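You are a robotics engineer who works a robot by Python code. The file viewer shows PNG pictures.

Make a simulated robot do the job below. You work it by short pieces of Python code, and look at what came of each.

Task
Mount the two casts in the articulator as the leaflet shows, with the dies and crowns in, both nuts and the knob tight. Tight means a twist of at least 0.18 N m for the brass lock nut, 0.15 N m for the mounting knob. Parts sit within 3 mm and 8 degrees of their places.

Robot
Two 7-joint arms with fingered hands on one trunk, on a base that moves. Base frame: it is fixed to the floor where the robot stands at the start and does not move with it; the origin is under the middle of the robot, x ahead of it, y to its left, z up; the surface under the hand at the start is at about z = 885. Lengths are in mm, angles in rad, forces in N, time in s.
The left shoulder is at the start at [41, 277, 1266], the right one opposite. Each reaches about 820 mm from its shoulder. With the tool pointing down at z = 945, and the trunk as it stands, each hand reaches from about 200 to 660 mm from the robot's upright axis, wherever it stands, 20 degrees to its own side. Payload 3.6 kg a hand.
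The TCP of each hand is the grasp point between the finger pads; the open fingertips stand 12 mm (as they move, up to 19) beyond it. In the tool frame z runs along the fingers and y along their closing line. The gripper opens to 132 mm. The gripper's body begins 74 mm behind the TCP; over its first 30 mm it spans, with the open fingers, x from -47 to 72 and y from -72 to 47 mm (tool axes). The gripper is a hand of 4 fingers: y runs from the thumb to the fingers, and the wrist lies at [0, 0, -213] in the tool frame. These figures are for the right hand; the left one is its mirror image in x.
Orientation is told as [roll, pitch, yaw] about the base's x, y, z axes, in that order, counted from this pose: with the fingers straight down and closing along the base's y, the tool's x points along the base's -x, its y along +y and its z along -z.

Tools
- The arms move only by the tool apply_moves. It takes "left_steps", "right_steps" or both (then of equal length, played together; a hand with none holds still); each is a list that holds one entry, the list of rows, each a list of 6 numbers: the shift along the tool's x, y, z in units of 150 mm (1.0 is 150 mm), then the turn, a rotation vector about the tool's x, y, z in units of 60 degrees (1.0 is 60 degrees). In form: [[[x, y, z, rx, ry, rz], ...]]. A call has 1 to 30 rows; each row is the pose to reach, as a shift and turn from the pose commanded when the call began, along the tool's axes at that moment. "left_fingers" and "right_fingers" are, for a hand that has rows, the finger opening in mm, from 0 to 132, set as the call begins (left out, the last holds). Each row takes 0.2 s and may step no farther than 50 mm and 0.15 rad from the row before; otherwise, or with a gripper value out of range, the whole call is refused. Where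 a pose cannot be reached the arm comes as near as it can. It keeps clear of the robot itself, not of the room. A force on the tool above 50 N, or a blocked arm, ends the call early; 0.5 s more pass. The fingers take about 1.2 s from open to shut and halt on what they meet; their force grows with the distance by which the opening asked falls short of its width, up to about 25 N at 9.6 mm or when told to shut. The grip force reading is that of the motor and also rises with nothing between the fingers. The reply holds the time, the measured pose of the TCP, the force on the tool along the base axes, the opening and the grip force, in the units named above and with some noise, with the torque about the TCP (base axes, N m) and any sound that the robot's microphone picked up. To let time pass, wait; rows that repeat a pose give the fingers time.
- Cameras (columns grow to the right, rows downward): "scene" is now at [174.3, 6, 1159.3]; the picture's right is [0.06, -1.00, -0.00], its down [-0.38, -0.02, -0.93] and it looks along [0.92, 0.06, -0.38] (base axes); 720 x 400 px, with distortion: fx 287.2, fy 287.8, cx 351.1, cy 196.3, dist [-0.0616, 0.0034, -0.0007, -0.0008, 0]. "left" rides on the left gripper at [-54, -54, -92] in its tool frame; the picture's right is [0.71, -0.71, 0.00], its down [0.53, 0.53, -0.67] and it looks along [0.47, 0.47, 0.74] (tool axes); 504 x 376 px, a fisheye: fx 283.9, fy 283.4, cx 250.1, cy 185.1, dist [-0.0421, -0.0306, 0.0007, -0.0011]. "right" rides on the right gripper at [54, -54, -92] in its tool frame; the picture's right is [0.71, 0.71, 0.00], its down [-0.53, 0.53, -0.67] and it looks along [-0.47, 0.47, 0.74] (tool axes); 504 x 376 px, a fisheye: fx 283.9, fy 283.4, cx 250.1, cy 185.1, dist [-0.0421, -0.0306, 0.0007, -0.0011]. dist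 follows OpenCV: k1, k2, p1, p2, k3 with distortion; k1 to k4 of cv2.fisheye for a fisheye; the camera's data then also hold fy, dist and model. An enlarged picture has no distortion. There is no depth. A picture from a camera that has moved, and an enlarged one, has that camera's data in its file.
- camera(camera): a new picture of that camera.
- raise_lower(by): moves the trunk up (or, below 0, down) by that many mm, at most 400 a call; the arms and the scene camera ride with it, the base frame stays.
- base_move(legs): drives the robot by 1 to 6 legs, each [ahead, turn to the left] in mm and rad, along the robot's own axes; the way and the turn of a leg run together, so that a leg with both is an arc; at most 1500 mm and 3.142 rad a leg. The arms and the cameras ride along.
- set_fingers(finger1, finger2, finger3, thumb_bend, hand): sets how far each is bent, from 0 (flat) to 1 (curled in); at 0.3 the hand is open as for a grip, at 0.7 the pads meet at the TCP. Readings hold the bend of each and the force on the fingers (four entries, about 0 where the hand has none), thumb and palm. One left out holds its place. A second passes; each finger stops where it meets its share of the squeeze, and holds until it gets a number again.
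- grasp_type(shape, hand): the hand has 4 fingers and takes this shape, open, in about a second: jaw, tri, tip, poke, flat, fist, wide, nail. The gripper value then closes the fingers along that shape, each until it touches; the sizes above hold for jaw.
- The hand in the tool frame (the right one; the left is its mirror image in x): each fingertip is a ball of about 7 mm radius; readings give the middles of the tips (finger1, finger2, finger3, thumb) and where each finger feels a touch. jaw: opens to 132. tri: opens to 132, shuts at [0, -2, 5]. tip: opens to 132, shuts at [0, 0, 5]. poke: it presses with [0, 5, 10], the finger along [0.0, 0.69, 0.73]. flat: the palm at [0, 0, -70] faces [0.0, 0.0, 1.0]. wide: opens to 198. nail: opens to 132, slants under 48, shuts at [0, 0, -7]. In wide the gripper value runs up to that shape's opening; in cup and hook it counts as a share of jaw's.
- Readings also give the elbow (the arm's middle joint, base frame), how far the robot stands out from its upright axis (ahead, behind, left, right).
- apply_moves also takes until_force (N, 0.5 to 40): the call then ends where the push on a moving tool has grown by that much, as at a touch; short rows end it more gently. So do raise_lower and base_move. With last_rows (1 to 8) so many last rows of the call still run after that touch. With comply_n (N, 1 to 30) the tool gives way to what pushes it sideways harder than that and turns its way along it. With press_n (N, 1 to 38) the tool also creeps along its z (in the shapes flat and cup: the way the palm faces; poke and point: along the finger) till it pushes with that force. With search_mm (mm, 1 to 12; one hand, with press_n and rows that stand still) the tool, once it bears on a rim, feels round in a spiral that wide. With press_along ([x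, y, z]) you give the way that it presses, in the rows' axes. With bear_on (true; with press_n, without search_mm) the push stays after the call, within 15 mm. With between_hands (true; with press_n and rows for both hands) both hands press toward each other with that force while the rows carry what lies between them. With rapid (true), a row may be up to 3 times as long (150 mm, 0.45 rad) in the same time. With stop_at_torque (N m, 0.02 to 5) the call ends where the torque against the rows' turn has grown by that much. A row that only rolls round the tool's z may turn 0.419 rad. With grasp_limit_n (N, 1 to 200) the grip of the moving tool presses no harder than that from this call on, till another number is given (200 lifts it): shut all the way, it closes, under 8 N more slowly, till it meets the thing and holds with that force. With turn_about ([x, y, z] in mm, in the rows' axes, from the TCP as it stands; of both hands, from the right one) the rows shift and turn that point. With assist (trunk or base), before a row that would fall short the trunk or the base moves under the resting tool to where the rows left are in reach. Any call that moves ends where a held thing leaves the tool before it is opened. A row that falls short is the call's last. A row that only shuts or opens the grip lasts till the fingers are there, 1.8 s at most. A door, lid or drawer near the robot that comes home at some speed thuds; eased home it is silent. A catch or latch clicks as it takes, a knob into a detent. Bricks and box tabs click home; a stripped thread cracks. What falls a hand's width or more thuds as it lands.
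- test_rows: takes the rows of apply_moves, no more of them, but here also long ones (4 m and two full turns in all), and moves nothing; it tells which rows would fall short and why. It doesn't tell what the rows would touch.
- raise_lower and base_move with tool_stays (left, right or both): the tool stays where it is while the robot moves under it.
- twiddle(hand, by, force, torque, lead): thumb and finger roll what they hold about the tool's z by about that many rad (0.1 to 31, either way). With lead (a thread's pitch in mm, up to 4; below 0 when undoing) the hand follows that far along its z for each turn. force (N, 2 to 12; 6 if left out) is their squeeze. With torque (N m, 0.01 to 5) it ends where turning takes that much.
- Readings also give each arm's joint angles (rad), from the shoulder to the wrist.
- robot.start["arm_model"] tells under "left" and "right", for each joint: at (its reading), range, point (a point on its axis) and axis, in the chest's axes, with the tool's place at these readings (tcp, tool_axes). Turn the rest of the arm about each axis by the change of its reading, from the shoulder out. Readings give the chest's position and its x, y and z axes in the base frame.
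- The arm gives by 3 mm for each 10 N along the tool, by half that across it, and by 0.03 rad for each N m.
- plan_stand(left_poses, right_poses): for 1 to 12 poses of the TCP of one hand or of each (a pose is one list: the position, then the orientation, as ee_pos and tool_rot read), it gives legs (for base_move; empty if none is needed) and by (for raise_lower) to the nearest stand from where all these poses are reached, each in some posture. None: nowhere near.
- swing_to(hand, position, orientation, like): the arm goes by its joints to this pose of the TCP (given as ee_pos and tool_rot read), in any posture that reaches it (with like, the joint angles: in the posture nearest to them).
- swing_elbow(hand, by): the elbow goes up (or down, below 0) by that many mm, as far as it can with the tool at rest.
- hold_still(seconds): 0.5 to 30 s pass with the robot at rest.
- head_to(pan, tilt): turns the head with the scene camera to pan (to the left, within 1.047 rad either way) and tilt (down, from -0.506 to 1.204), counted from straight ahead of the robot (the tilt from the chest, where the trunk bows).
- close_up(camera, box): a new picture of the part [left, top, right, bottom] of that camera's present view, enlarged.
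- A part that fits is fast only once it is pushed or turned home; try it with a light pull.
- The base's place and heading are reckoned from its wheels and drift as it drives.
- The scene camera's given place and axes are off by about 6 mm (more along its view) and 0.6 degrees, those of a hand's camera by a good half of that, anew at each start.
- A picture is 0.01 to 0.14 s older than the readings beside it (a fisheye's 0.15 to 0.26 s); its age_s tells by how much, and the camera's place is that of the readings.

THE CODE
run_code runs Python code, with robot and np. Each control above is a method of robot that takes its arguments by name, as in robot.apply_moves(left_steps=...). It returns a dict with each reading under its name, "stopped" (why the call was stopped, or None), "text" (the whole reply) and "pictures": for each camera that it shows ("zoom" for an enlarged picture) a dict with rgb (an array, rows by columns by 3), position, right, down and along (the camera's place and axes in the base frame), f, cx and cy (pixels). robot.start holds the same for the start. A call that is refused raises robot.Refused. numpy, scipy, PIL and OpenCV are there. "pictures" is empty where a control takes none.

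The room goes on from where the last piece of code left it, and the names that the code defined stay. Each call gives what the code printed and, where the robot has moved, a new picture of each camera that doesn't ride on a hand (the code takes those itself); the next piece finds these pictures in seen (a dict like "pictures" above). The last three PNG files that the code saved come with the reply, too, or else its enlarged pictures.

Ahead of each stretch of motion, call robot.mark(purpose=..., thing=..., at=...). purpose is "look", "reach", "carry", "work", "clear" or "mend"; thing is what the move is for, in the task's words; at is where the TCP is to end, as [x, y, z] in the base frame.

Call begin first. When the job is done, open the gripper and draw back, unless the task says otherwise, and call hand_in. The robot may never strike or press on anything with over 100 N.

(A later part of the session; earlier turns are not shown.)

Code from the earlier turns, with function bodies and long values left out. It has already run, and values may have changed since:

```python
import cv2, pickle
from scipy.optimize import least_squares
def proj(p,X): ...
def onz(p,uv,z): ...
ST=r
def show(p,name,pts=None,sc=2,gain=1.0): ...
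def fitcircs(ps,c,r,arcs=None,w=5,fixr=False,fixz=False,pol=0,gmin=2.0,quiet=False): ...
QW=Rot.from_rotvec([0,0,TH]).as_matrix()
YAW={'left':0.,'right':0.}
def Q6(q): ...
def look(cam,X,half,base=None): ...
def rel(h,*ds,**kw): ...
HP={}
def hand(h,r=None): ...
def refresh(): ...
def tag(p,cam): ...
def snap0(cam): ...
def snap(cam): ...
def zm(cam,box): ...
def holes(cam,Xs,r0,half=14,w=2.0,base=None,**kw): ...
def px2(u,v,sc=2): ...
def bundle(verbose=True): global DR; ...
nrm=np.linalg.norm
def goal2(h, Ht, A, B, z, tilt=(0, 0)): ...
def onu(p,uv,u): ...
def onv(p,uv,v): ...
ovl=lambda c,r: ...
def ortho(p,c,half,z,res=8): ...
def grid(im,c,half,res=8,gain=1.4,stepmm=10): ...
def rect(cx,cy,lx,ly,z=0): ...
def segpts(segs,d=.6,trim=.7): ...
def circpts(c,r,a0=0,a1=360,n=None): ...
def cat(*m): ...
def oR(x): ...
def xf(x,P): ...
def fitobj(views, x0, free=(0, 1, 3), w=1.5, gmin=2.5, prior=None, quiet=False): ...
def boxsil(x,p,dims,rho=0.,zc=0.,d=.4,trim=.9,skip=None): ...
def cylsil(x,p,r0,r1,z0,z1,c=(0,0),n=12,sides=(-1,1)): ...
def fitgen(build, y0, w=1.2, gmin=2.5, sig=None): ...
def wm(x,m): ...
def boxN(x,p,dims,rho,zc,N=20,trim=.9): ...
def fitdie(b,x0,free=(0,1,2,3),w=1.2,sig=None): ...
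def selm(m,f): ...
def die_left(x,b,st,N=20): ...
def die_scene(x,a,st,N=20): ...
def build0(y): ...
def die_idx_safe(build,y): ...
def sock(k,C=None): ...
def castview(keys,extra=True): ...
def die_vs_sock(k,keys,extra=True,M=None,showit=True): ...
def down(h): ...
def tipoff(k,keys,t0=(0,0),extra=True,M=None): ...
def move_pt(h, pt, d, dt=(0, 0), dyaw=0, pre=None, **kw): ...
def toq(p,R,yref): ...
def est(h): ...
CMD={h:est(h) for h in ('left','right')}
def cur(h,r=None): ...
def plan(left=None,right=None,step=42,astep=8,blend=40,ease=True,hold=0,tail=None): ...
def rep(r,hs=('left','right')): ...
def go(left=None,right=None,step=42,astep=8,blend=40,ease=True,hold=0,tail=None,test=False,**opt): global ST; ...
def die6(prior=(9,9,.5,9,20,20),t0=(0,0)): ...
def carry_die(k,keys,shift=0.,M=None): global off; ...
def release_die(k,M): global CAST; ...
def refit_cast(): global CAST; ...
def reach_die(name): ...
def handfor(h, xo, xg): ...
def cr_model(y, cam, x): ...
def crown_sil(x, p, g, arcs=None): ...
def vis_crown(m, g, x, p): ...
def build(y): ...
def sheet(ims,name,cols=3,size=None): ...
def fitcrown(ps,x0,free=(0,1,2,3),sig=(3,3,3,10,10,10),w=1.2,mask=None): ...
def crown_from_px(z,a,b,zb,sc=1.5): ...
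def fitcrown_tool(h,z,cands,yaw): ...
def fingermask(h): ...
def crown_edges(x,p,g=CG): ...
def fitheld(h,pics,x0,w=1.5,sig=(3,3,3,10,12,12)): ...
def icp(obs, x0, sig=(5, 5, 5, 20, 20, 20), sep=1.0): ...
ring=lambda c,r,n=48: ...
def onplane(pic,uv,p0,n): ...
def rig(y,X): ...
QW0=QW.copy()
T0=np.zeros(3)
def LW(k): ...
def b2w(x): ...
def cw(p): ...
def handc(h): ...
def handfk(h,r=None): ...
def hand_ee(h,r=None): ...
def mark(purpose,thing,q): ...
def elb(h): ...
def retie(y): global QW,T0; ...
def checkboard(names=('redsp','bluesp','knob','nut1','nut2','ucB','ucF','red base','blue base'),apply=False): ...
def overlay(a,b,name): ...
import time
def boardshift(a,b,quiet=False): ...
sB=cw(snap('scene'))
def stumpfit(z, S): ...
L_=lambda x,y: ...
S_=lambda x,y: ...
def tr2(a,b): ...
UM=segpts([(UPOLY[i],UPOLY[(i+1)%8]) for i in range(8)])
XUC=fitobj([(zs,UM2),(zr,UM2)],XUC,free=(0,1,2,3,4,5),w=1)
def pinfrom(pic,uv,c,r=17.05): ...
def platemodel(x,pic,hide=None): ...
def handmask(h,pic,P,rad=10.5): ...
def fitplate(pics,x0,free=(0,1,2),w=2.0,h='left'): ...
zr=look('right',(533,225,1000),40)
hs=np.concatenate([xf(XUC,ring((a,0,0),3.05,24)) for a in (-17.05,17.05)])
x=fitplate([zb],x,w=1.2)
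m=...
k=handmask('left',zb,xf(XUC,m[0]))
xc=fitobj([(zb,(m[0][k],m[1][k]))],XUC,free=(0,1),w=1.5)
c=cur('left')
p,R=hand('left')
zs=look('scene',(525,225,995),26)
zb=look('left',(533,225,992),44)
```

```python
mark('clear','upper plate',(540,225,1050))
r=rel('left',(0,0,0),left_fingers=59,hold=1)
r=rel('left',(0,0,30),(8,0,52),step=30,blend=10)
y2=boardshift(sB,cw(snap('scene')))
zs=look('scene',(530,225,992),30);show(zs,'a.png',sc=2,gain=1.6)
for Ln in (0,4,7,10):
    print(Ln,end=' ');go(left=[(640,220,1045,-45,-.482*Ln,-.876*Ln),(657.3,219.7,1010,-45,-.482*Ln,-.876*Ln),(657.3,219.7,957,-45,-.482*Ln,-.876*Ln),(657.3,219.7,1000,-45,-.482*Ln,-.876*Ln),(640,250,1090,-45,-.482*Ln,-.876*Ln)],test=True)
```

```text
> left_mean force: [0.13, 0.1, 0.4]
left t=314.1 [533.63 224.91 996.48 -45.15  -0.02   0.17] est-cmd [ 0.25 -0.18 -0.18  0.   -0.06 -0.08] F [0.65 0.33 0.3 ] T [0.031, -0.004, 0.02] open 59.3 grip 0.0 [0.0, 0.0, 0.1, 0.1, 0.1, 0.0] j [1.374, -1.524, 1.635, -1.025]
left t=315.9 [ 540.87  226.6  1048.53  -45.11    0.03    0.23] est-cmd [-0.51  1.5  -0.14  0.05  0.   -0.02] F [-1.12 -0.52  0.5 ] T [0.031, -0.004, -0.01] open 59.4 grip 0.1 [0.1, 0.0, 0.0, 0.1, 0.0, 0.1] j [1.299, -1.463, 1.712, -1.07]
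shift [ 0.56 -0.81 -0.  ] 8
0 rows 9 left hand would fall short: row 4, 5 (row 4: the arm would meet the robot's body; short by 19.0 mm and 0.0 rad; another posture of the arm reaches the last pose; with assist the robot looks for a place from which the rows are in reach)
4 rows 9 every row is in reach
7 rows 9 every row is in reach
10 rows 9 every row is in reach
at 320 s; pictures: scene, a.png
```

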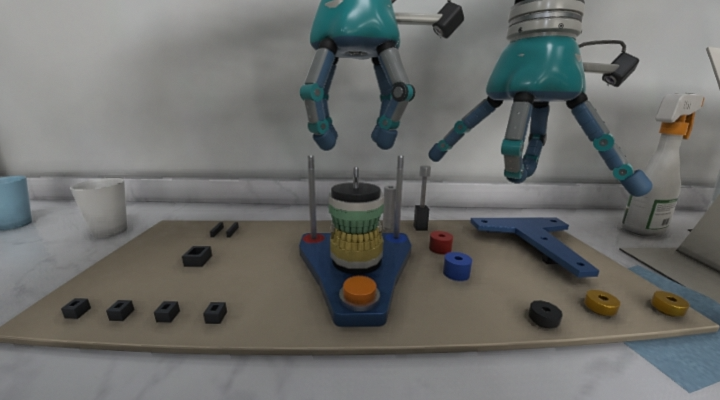

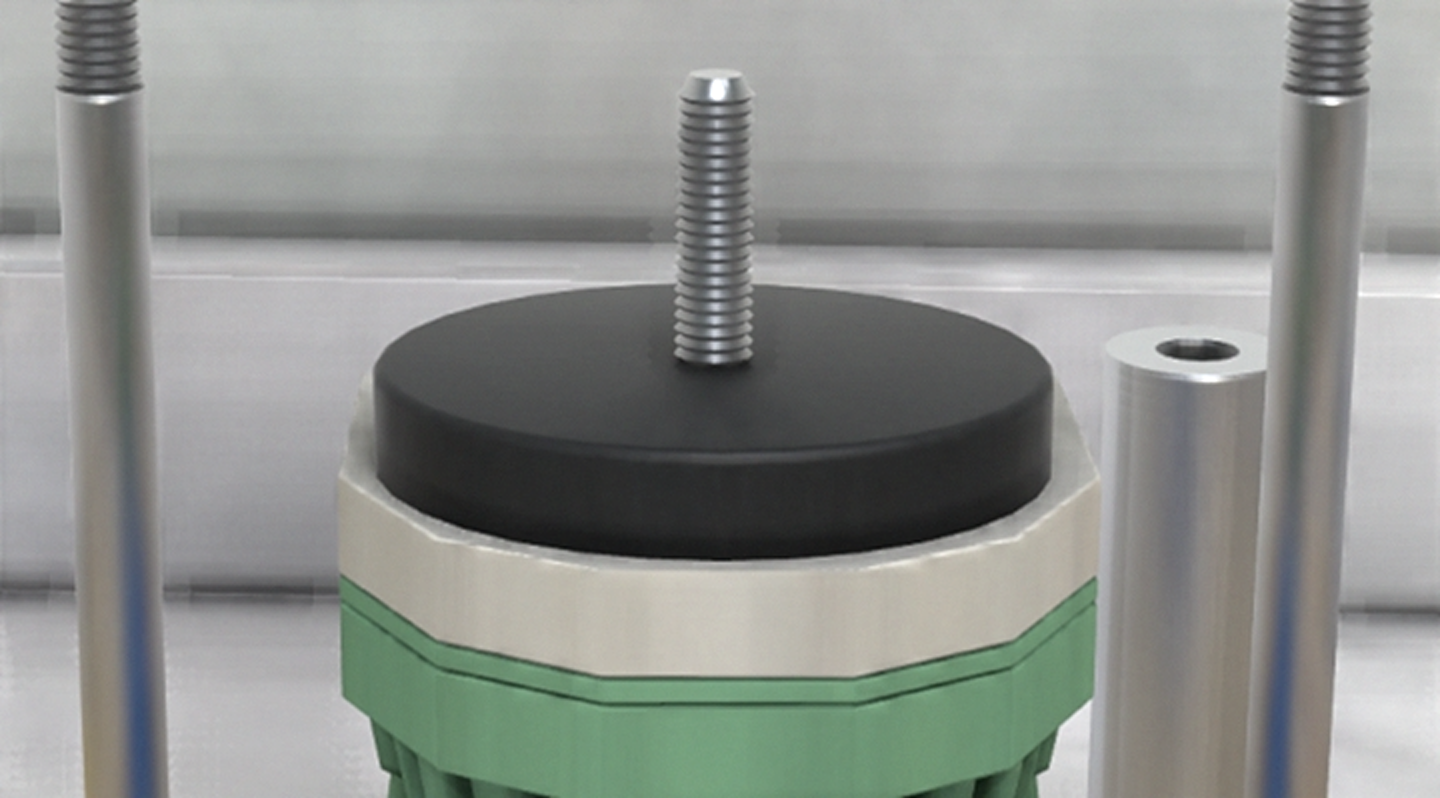

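```python
a=cw(snap('scene'));boardshift(sB,a);time.sleep(2);b=cw(snap('scene'));boardshift(a,b);overlay(sB,b,'a.png')
c=cw(zm('scene',[600,250,720,400]));show(c,'b.png',sc=2,gain=1.5)
```

```text
shift [ 1.56 -1.74  0.16] 8
shift [ 0.22 -0.32  0.05] 11
at 329 s; pictures: a.png, b.png
```

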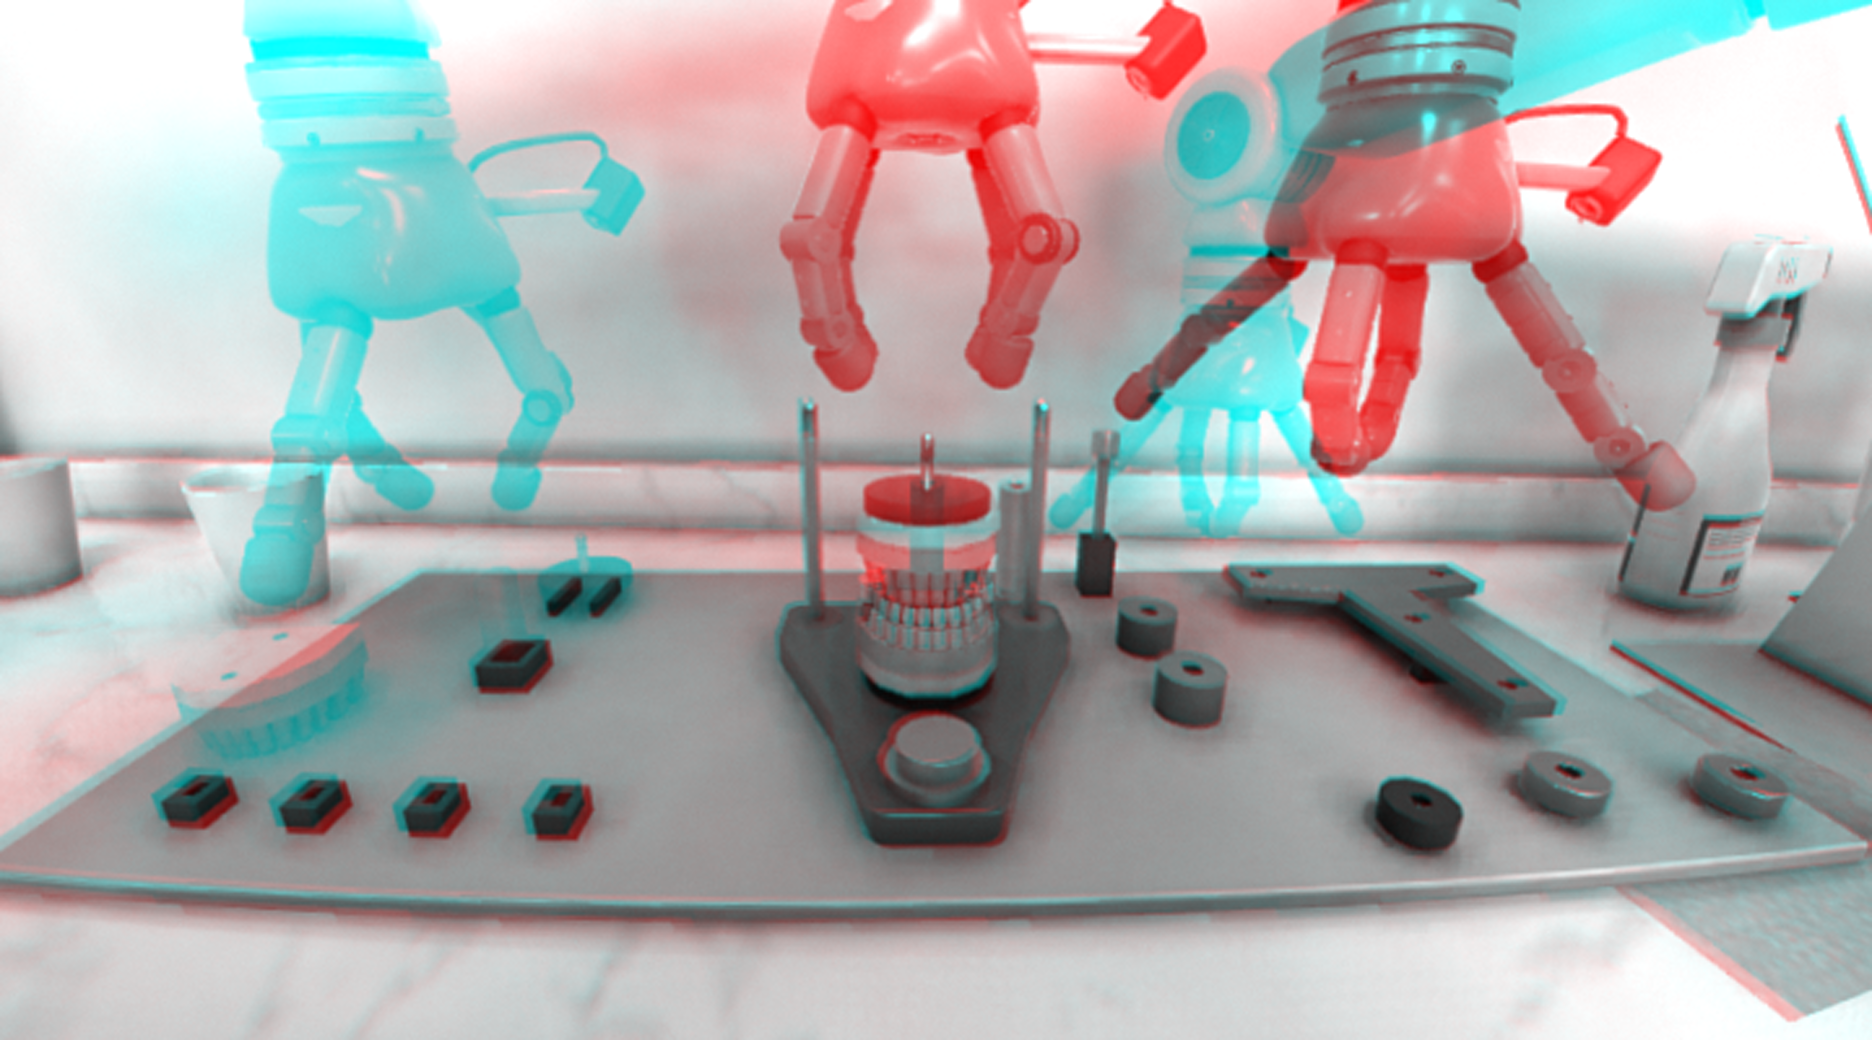

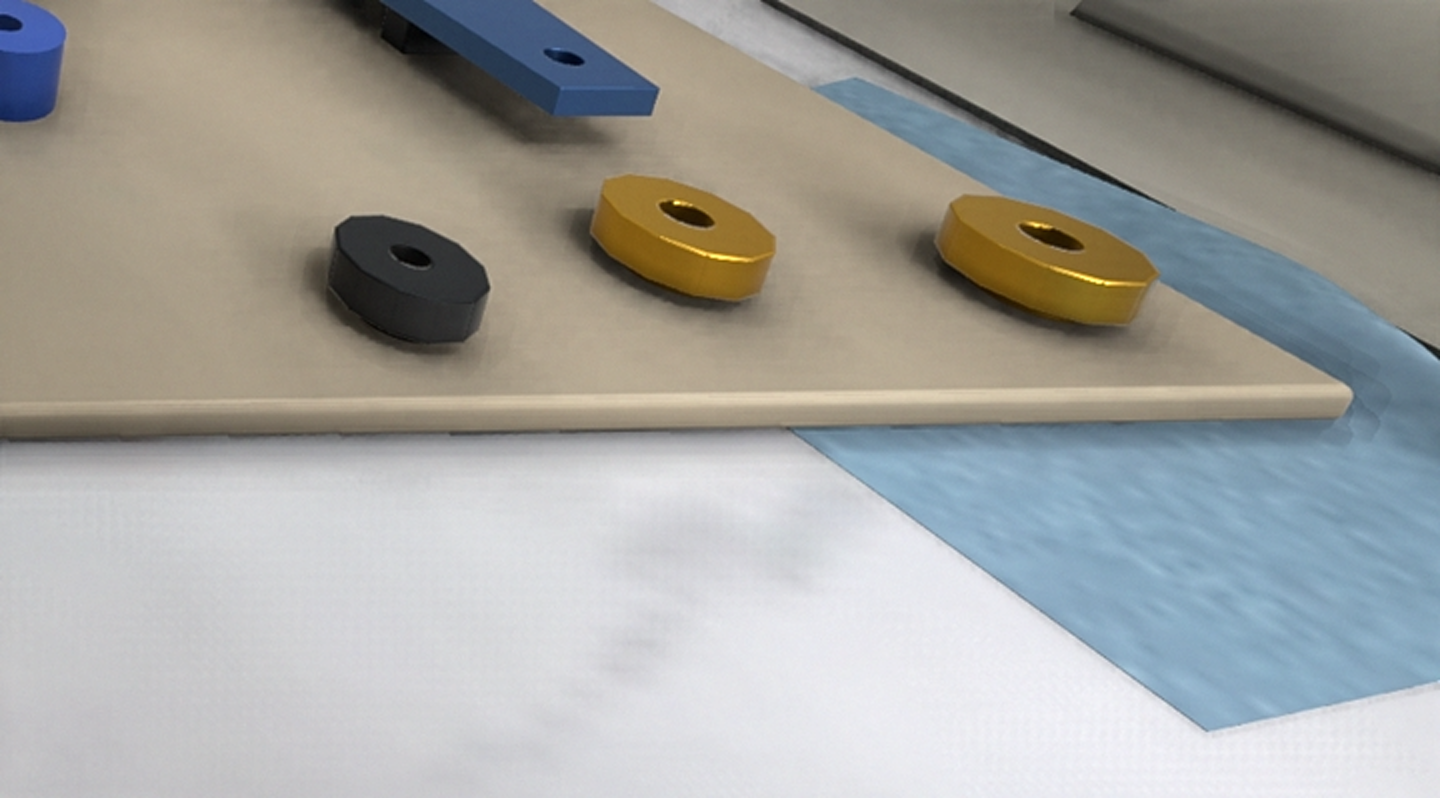

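```python
now=cw(snap('scene'));yy=boardshift(sB,now);retie(yy);REF=cw(now['raw'])
px0={'d1':(76,308),'d2':(121,310),'d3':(167,311),'d4':(216,311),'bh':(197,256),'rails':(224,229),'puck':(360,290),'front':(361,318),'ph':(421,216),'lb':(305,245),'knob':(546,313),'n1':(602,302),'n2':(669,302)}
zs0={'puck':918,'front':903,'ph':912,'lb':906}
Lk={k:onz(REF,np.array(v,float),zs0.get(k,900)) for k,v in px0.items()}
TOT=[]
def track(pic=None,quiet=False):
    b=cw(pic if pic is not None else snap('scene'));A_=np.asarray(REF['rgb']).astype(np.float32).mean(2);B_=np.asarray(b['rgb']).astype(np.float32).mean(2);up=4;Ob=[]
    def cut(I,c,w): return cv2.resize(cv2.getRectSubPix(I,(2*w+1,2*w+1),(float(c[0]),float(c[1]))),None,fx=up,fy=up,interpolation=cv2.INTER_CUBIC)
    for k,X in Lk.items():
        c0=proj(REF,X).ravel();c1=proj(b,X).ravel();Rm=cv2.matchTemplate(cut(B_,c1,14+8),cut(A_,c0,14),cv2.TM_CCOEFF_NORMED);j,i=np.unravel_index(Rm.argmax(),Rm.shape)
        if Rm.max()>.93 and 0<i<Rm.shape[1]-1 and 0<j<Rm.shape[0]-1:
            f=lambda a,b_,c:(a-c)/(2*(a-2*b_+c));d=(np.array([i+f(*Rm[j,i-1:i+2]),j+f(*Rm[j-1:j+2,i])])-8*up)/up;Ob.append((X,onz(b,c1+d,X[2])))
    y=least_squares(lambda y:np.concatenate([(rig(y,a_)-b_)[:2] for a_,b_ in Ob]),[0,0,0],loss='soft_l1',f_scale=.3).x
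    retie2(y);c=QW0.T@(QW@np.array([533.7,225,0])+T0)-[533.7,225,0];a=np.degrees(np.arctan2(*(QW0.T@QW)[1::-1,0]))
    if not quiet: print('board step',y,len(Ob),'total',c[:2],'%.2f deg'%a)
    return y
def retie2(y):
    global QW,T0
    a=np.radians(y[2]);Rz=np.array([[np.cos(a),-np.sin(a),0],[np.sin(a),np.cos(a),0],[0,0,1]]);t=rig(y,np.zeros(3))
    T0=T0+QW@t;QW=QW@Rz
    for h in CMD:
        q=CMD[h];q[:3]=Rz.T@(q[:3]-t);q[3]-=y[2];q[4:6]=(Rz.T@np.r_[q[4:6],0])[:2];YAW[h]-=y[2]
        HP[h]=(Rz.T@(HP[h][0]-t),Rz.T@HP[h][1])
Ln=5;TL=(-.482*Ln,-.876*Ln)
mark('reach','sleeve',(657.3,219.7,957))
r=go(left=[(640,220,1048,-45,*TL),(656,220,1020,-45,*TL),(657,219.7,985,-45,*TL)],step=36,blend=25,left_fingers=32,hold=2)
track()
zb=look('left',(657.3,219.7,959.6),30);zr=look('right',(657.3,219.7,959.6),36)
c=fitcircs([zb],(657.3,219.7,959.6),4.4,w=20,fixz=True);p,R=hand('left');print('rel',c[:3]-p)
sheet([show(zb,None,sc=1.5,gain=1.2),show(zr,None,sc=1.5,gain=1.3)],'a.png',cols=2)
```

```text
shift [ 1.57 -2.13  0.32] 8
  > left_mean force: [0.03, -0.19, -0.24]
left t=330.8 [655.88 221.67 985.63 -44.91  -2.39  -4.62] est-cmd [-1.12  1.97  0.63  0.09  0.02 -0.24] F [-0.2  -0.04  0.7 ] T [0.008, 0.012, -0.01] open 32.8 grip 0.0 [0.0, 0.0, 0.0, 0.0, 0.0, 0.1] j [0.637, -1.585, 1.527, -1.513]
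board step [ 0.05  0.05 -0.  ] 13 total [16.14 -3.14] 2.66 deg
  circle [657.2  218.32 959.6 ] r 4.53 med 0.13 n 120
rel [  1.37  -3.31 -26.03]
at 331 s; pictures: scene, a.png
```

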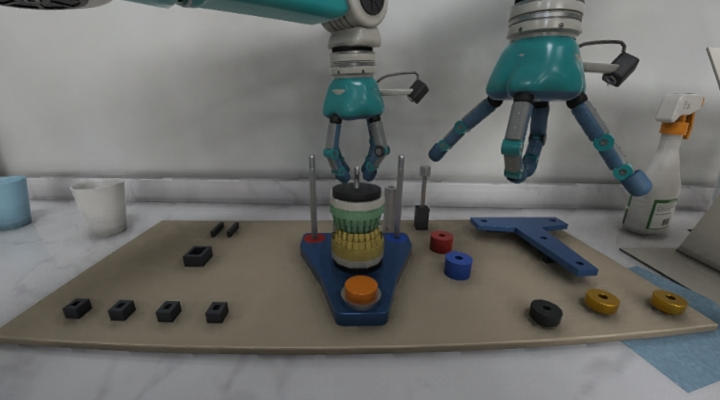

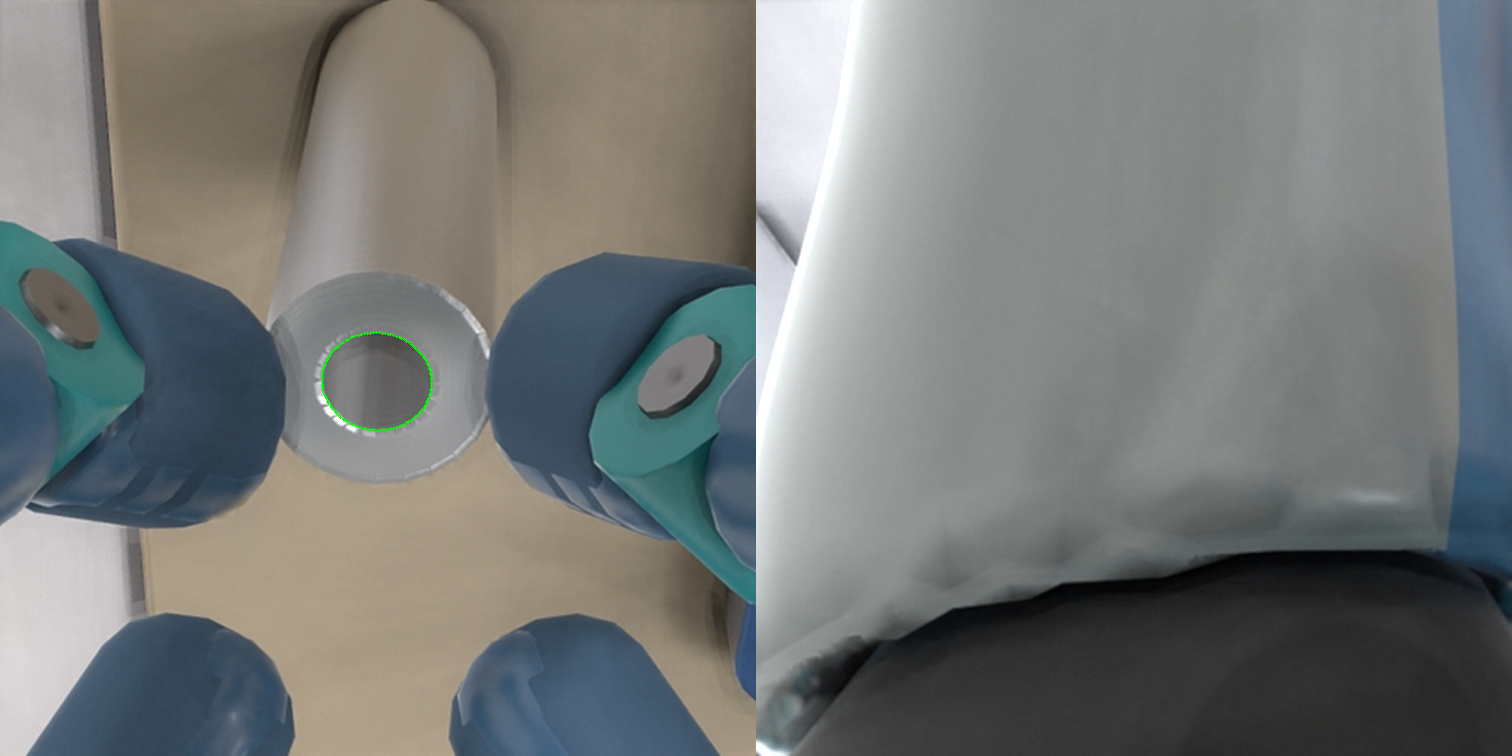

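```python
c0=cur('left');q=c0+Q6((0.9,-2.7,0));q[2]=955.5
r=go(left=[c0+Q6((0.9,-2.7,-12)),q],step=10,blend=4,hold=2)
zb=look('left',(657.2,218.3,959.6),30);c=fitcircs([zb],c[:3],4.5,w=20,fixz=True);p,R=hand('left');d=c[:3]-(p+5*R[:,2]);print('rel to balls',d)
if nrm(d[:2])<3.5:
    r=rel('left',(0.7*d[0],0.7*d[1],0),left_fingers=0,grasp_limit_n=10,hold=4)
    print(ST['left_fingertips'],ST['left_finger forces'],ST.get('left_touch'))
    zb=look('left',(657.2,218.3,950),36)
show(zb,'a.png',sc=1.5,gain=1.2)
```

```text
> left_mean force: [0.22, 0.1, -0.06]
left t=332.1 [658.66 217.75 954.02 -44.85  -2.36  -4.62] est-cmd [ 0.8   0.79 -1.48  0.15  0.05 -0.24] F [-0.45  0.22  0.  ] T [-0.007, 0.039, -0.01] open 32.9 grip 0.1 [0.0, 0.1, 0.0, 0.0, 0.0, 0.0] j [0.572, -1.6, 1.477, -1.541]
  circle [657.62 218.57 959.6 ] r 4.49 med 0.11 n 120
rel to balls [-1.44  1.03 10.56]
  > left_mean force: [-0.21, -0.03, 0.35]
  > left_touch: [[-8.8, -1.1, 3.8], [-1.2, 9.0, 4.3], [10.2, 0.9, 4.3], [1.6, -9.5, 4.0]]
left t=333.6 [657.53 218.18 954.75 -44.83  -2.32  -4.62] est-cmd [ 0.68  0.51 -0.75  0.17  0.09 -0.24] F [-0.29 -0.06  0.9 ] T [0.01, 0.002, 0.0] open 17.7 grip 9.5 [7.5, 8.7, 9.3, 0.0, 8.5, 0.0] j [0.586, -1.602, 1.478, -1.532]
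[[-14.3, 0.3, 4.4], [0.0, 13.1, 4.9], [13.8, 0.1, 5.1], [-0.6, -14.1, 5.2]] [7.5, 8.7, 9.3, 0.0, 8.5, 0.0] [[-8.8, -1.1, 3.8], [-1.2, 9.0, 4.3], [10.2, 0.9, 4.3], [1.6, -9.5, 4.0]]
at 334 s; pictures: scene, a.png
```

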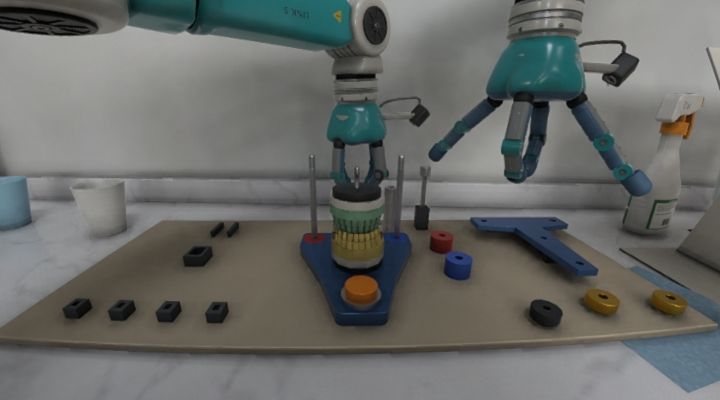

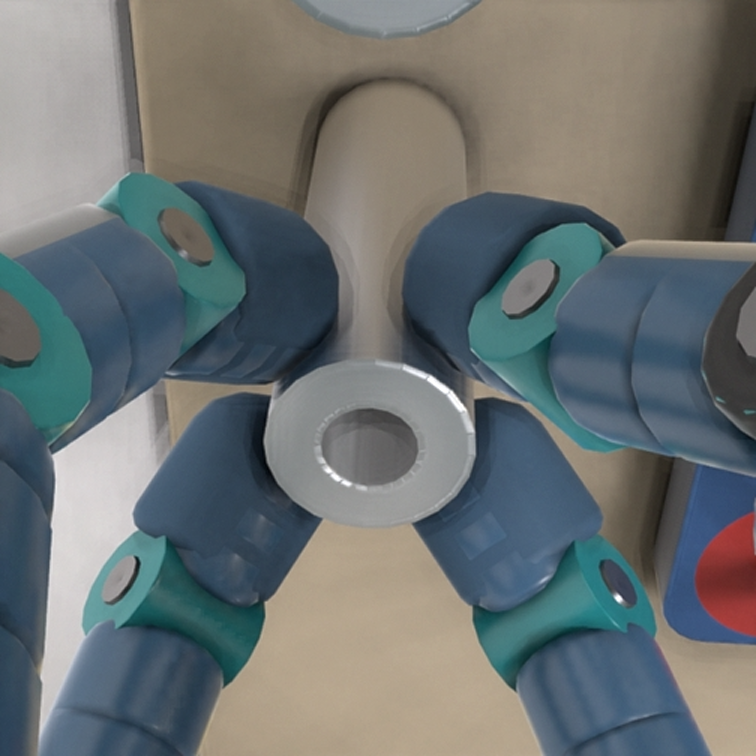

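```python
def yawed(q,d):
    q=Q6(q).copy();a=np.radians(d);q[3]+=d;q[4:6]=np.array([[np.cos(a),-np.sin(a)],[np.sin(a),np.cos(a)]])@q[4:6];return q
def at(q,u,v,z): q=Q6(q).copy();q[:3]=u,v,z;return q
c=cur('left');mark('carry','sleeve',(593.5,279.7,969))
r=go(left=[at(c,655,219,1010),at(yawed(c,15),635,238,1085),at(yawed(c,45),593.3,279.7,1100),at(yawed(c,45),593.3,279.7,1088)],step=32,blend=22,hold=2)
print(ST['left_finger forces']);track()
p,R=hand('left');zs=look('scene',(593.5,279.7,1048),48);zb=look('left',(593.5,279.7,1050),40);zr=look('right',(593.5,279.7,1040),50)
def slmodel(x,pic,L=66.3,r=9.0,z1=-14): return cylsil(x,pic,r,r,-L+1.5,z1,n=30)
xs=Q6([p[0]+.4,p[1],p[2]+4.8])
pts=lambda pic:np.r_[xf(xs,slmodel(xs,pic)[0]),xf(xs,ring((0,0,-66.3),9,36)),ring((593.5,279.7,1017.6),3,20),ring((593.5,279.7,1000),4,20)]
show(zs,'a.png',pts(zs),sc=2,gain=1.4);sheet([show(zb,None,pts(zb),sc=1.8,gain=1.2),show(zr,None,pts(zr),sc=1.8,gain=1.2)],'b.png',cols=2)
```

```text
> left_mean force: [0.04, -0.14, -1.08]
  > left_touch: [[-9.7, -1.0, 4.3], [-0.9, 9.2, 5.2], [10.2, 0.7, 4.7], [1.0, -10.4, 3.9]]
left t=336.1 [ 593.21  281.81 1088.81   -0.22    1.33   -4.67] est-cmd [-0.09  2.11  0.81 -0.22 -0.06  0.13] F [ 0.07  0.72 -0.4 ] T [0.012, -0.008, -0.03] open 17.7 grip 9.9 [8.1, 8.2, 8.0, 0.1, 7.8, 0.0] j [1.215, -1.477, 1.73, -0.456]
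[8.1, 8.2, 8.0, 0.1, 7.8, 0.0]
board step [-0.04 -0.08  0.01] 13 total [16.1  -3.22] 2.68 deg
at 336 s; pictures: scene, a.png, b.png
```

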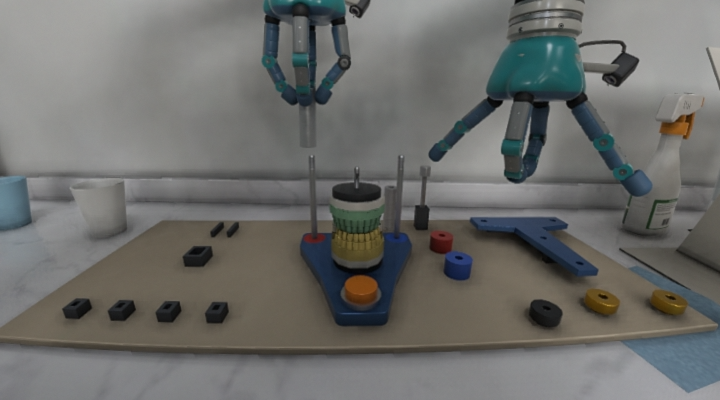

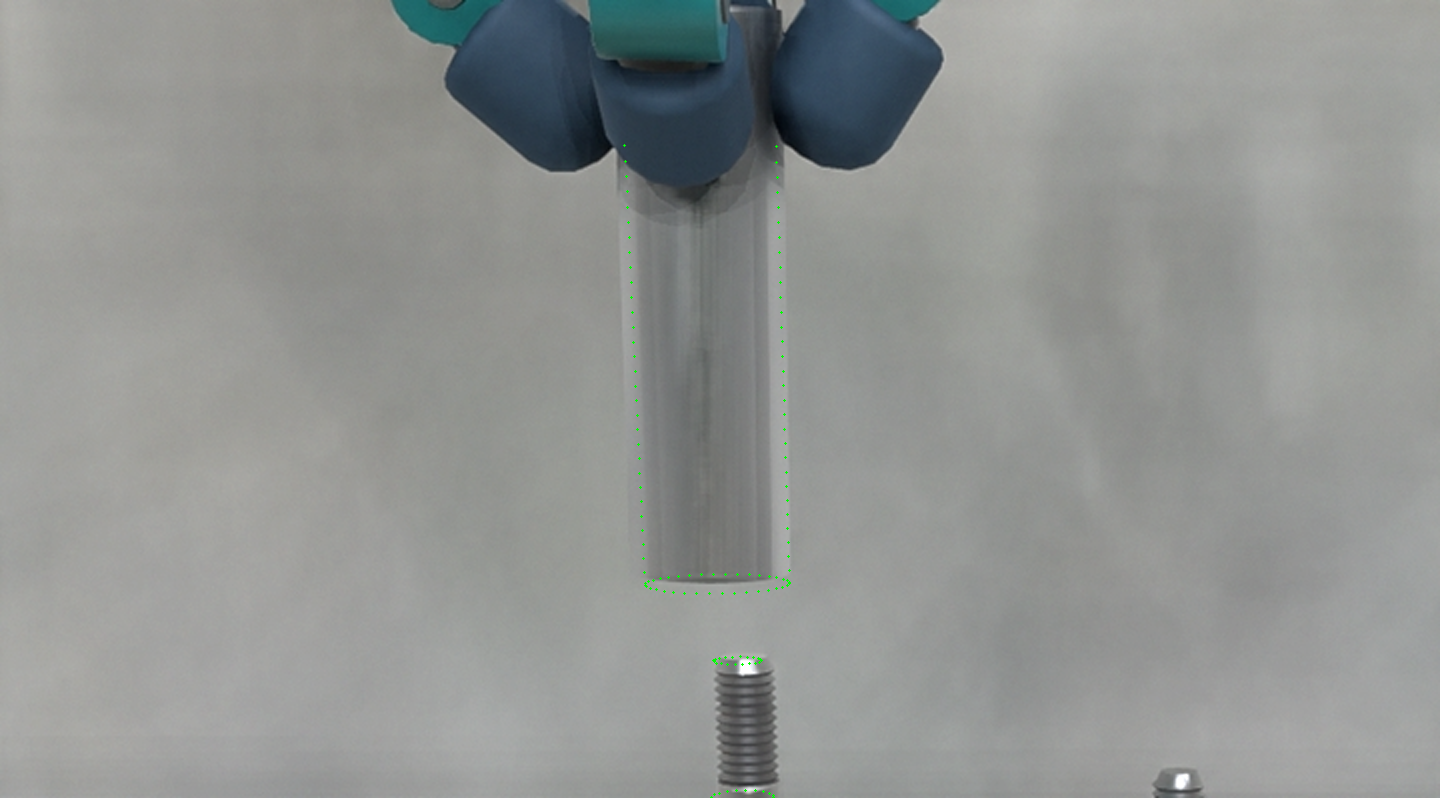

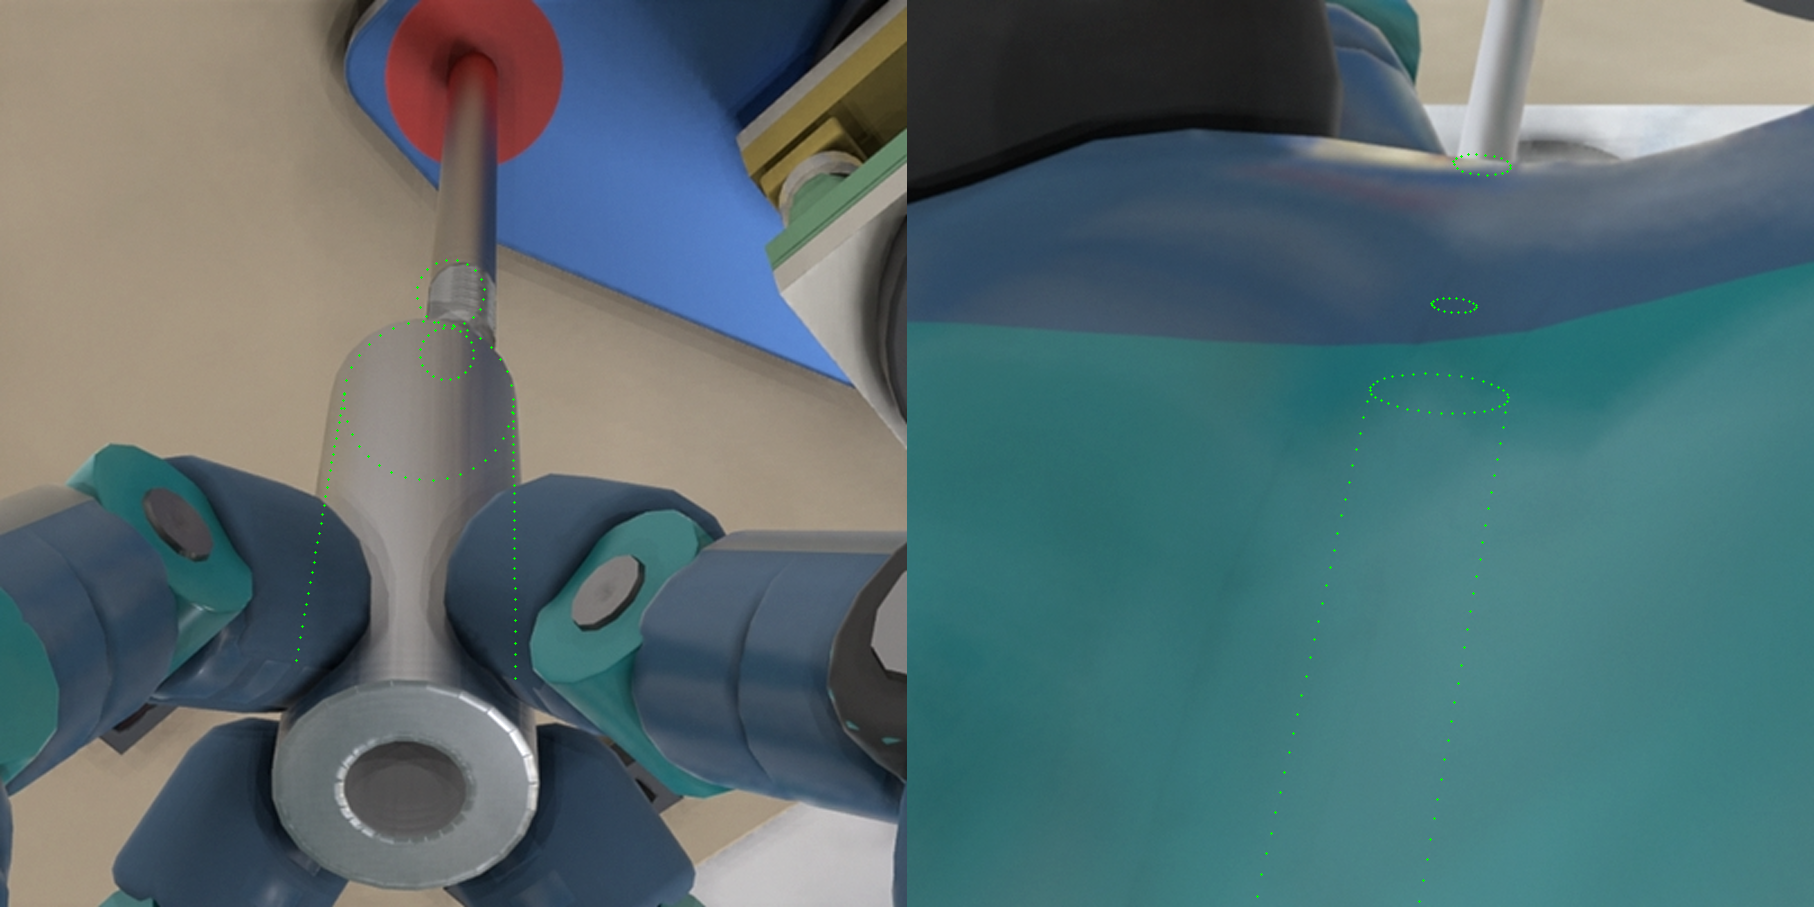

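```python
def lateral(pic,X,r,z0,z1,w=2.0,tilt=True,sides=(-1,1),mask=None,n=40):
    # fit an upright cylinder through X; returns n, offset of its axis along n at X's height, slope
    X=np.array(X,float);d=X[:2]-pic['position'][:2];d/=nrm(d);nv=np.array([-d[1],d[0],0])
    P0_,T_=cylsil(Q6(X),pic,r,r,z0-X[2],z1-X[2],n=n,sides=sides);sg=np.sign(P0_@nv)
    k=np.ones(len(P0_),bool) if mask is None else mask(pic,P0_+X);P0_,T_,sg=P0_[k],T_[k],sg[k]
    y=fitgen(lambda y:[(pic,X+P0_+np.outer(y[0]+y[1]*P0_[:,2]/50+y[2]*sg,nv),T_)],[0,0,0],w=w,gmin=1.5,sig=[5,5 if tilt else .01,.3])
    return nv[:2],y[0],y[1]/50
def solve2(A): return np.linalg.lstsq(np.array([a[0] for a in A]),np.array([a[1] for a in A]),rcond=None)[0]
hm=lambda h:(lambda pic,P:handmask(h,pic,P))
for q in (zs,zb): q.pop('_ov',None)
Xs=np.array([593.6,282.6,1028]);Xp=np.array([593.5,279.5,1017.6])
a1=lateral(zs,Xs,10,1030,1072);a2=lateral(zb,Xs,10,1032,1090,mask=hm('left'))
b1=lateral(zs,Xp,3.7,1002,1014,tilt=False,w=1.5);b2=lateral(zb,Xp,4.0,925,998,tilt=False,w=2)
So=Xs[:2]+solve2([a1,a2]);Po=Xp[:2]+solve2([b1,b2]);sl=solve2([(a1[0],a1[2]),(a2[0],a2[2])]);print('sleeve',So,'post',Po,'slope deg',np.degrees(sl))
show(zs,'a.png',sc=2,gain=1.4);show(zb,'b.png',sc=2,gain=1.2)
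```

```text
fit [ 0.11 -0.78 -0.02] med 0.017 n 75
  fit [-0.1   0.86 -0.01] med 0.007 n 22
  fit [-0.66  0.   -0.16] med 0.089 n 83
  fit [ 1.22  0.   -0.07] med 0.038 n 83
sleeve [593.64 282.72] post [592.55 278.73] slope deg [-0.47 -0.96]
at 336 s; pictures: a.png, b.png
```

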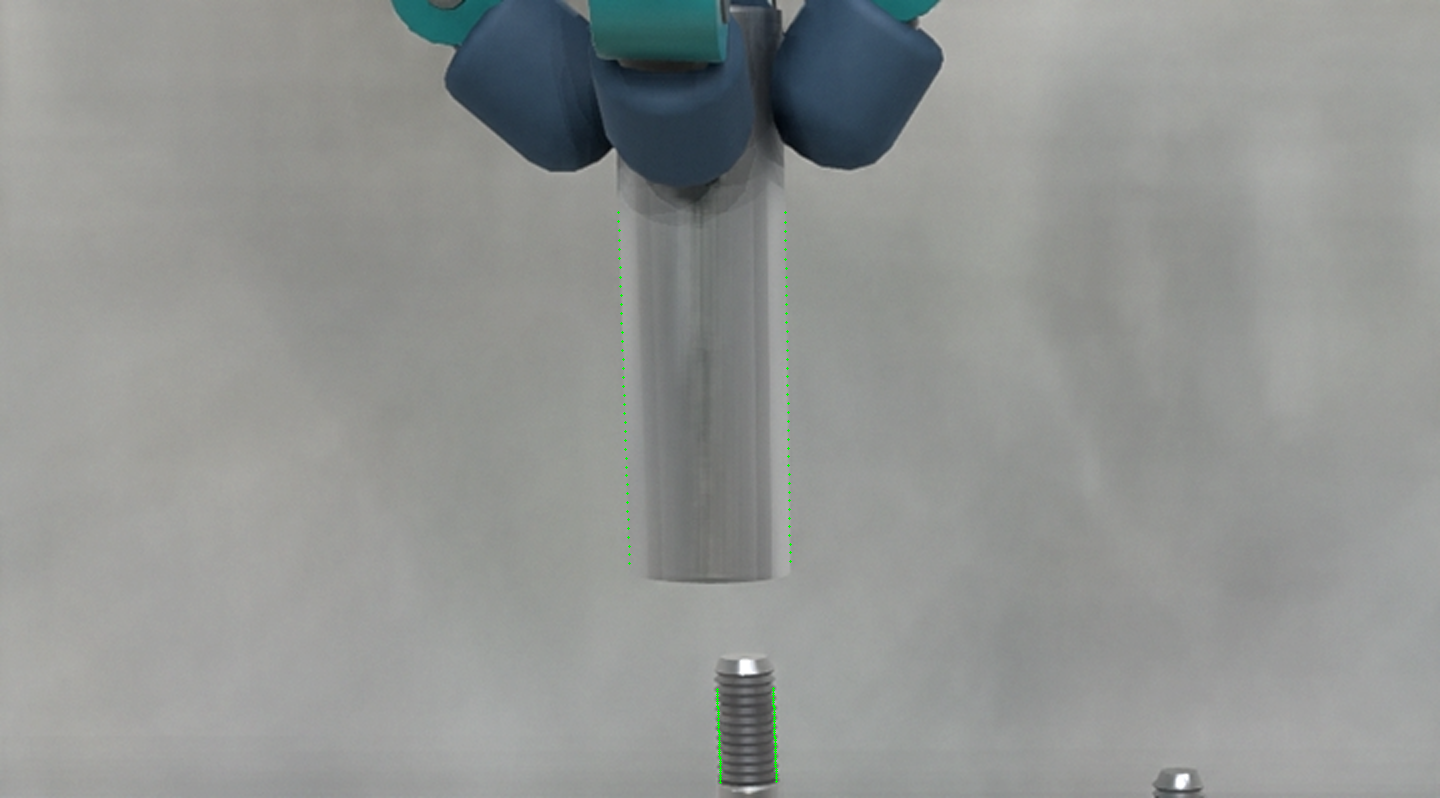

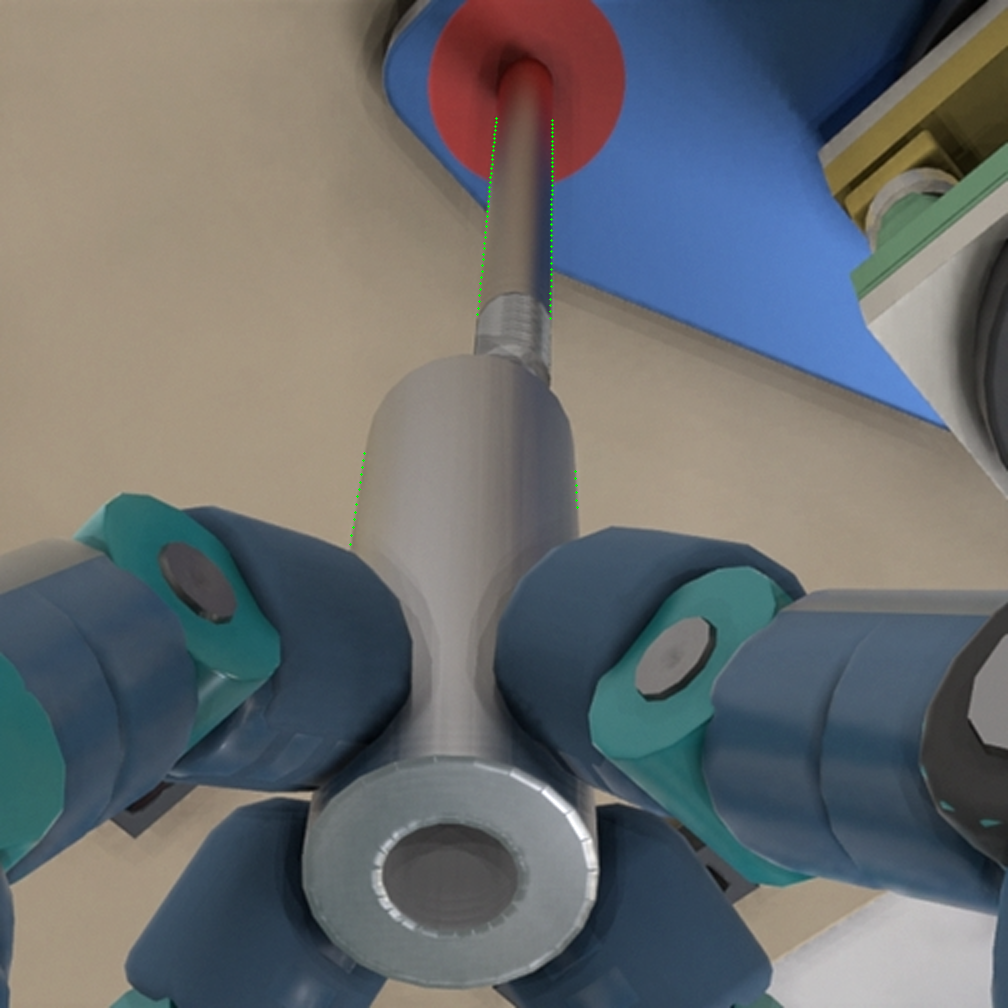

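```python
def sleeve_off(h,post,zbot,name='a.png'):
    p,R=hand(h);zs=look('scene',(post[0],post[1],zbot+14),42);zb=look(h,(post[0],post[1],zbot+15),36)
    Xp=np.array([post[0],post[1],1017.6]);Xs=np.array([post[0],post[1],zbot])+SOFF
    a1=lateral(zs,Xs,10,zbot+2,zbot+42,w=2.5);a2=lateral(zb,Xs,10,zbot+3,zbot+62,mask=hm(h),w=2.5)
    b1=lateral(zs,Xp,3.6,1002,1013,tilt=False,w=1.5);b2=lateral(zb,Xp,4.0,925,996,tilt=False,w=2)
    So=Xs[:2]+solve2([a1,a2]);Po=Xp[:2]+solve2([b1,b2]);sl=np.degrees(solve2([(a1[0],a1[2]),(a2[0],a2[2])]));print('sleeve-post',So-Po,'post',Po,'slope deg',sl)
    sheet([show(zs,None,sc=2,gain=1.4),show(zb,None,sc=2,gain=1.2)],name,cols=2,size=640);return So-Po,sl
r=rel('left',(-0.6,-2.8,-6,0,-0.96,0.47),hold=2,step=8)
SOFF=np.zeros(3);RP=(592.8,278.8)
d,sl=sleeve_off('left',RP,1022)
```

```text
> left_mean force: [0.0, 0.04, -0.54]
  > left_touch: [[-9.0, -0.8, 3.8], [-0.3, 9.0, 5.3], [9.8, 1.0, 5.0], [1.4, -10.3, 3.8]]
left t=337.2 [ 592.85  279.05 1082.42   -0.19    0.27   -4.51] est-cmd [ 0.09  2.09  0.42 -0.18 -0.16 -0.18] F [-0.32 -0.47  0.4 ] T [0.033, -0.014, -0.03] open 17.5 grip 10.2 [7.9, 8.4, 7.9, 0.1, 8.4, 0.0] j [1.23, -1.478, 1.71, -0.447]
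  fit [-0.35  0.38 -1.65] med 0.019 n 83
  fit [-0.21  0.21  0.04] med 0.012 n 21
  fit [ 0.   -0.   -0.09] med 0.074 n 83
  fit [-0.72  0.   -0.05] med 0.045 n 83
sleeve-post [-0.34 -0.39] post [593.69 278.9 ] slope deg [-0.67  0.36]
at 337 s; pictures: scene, a.png
```

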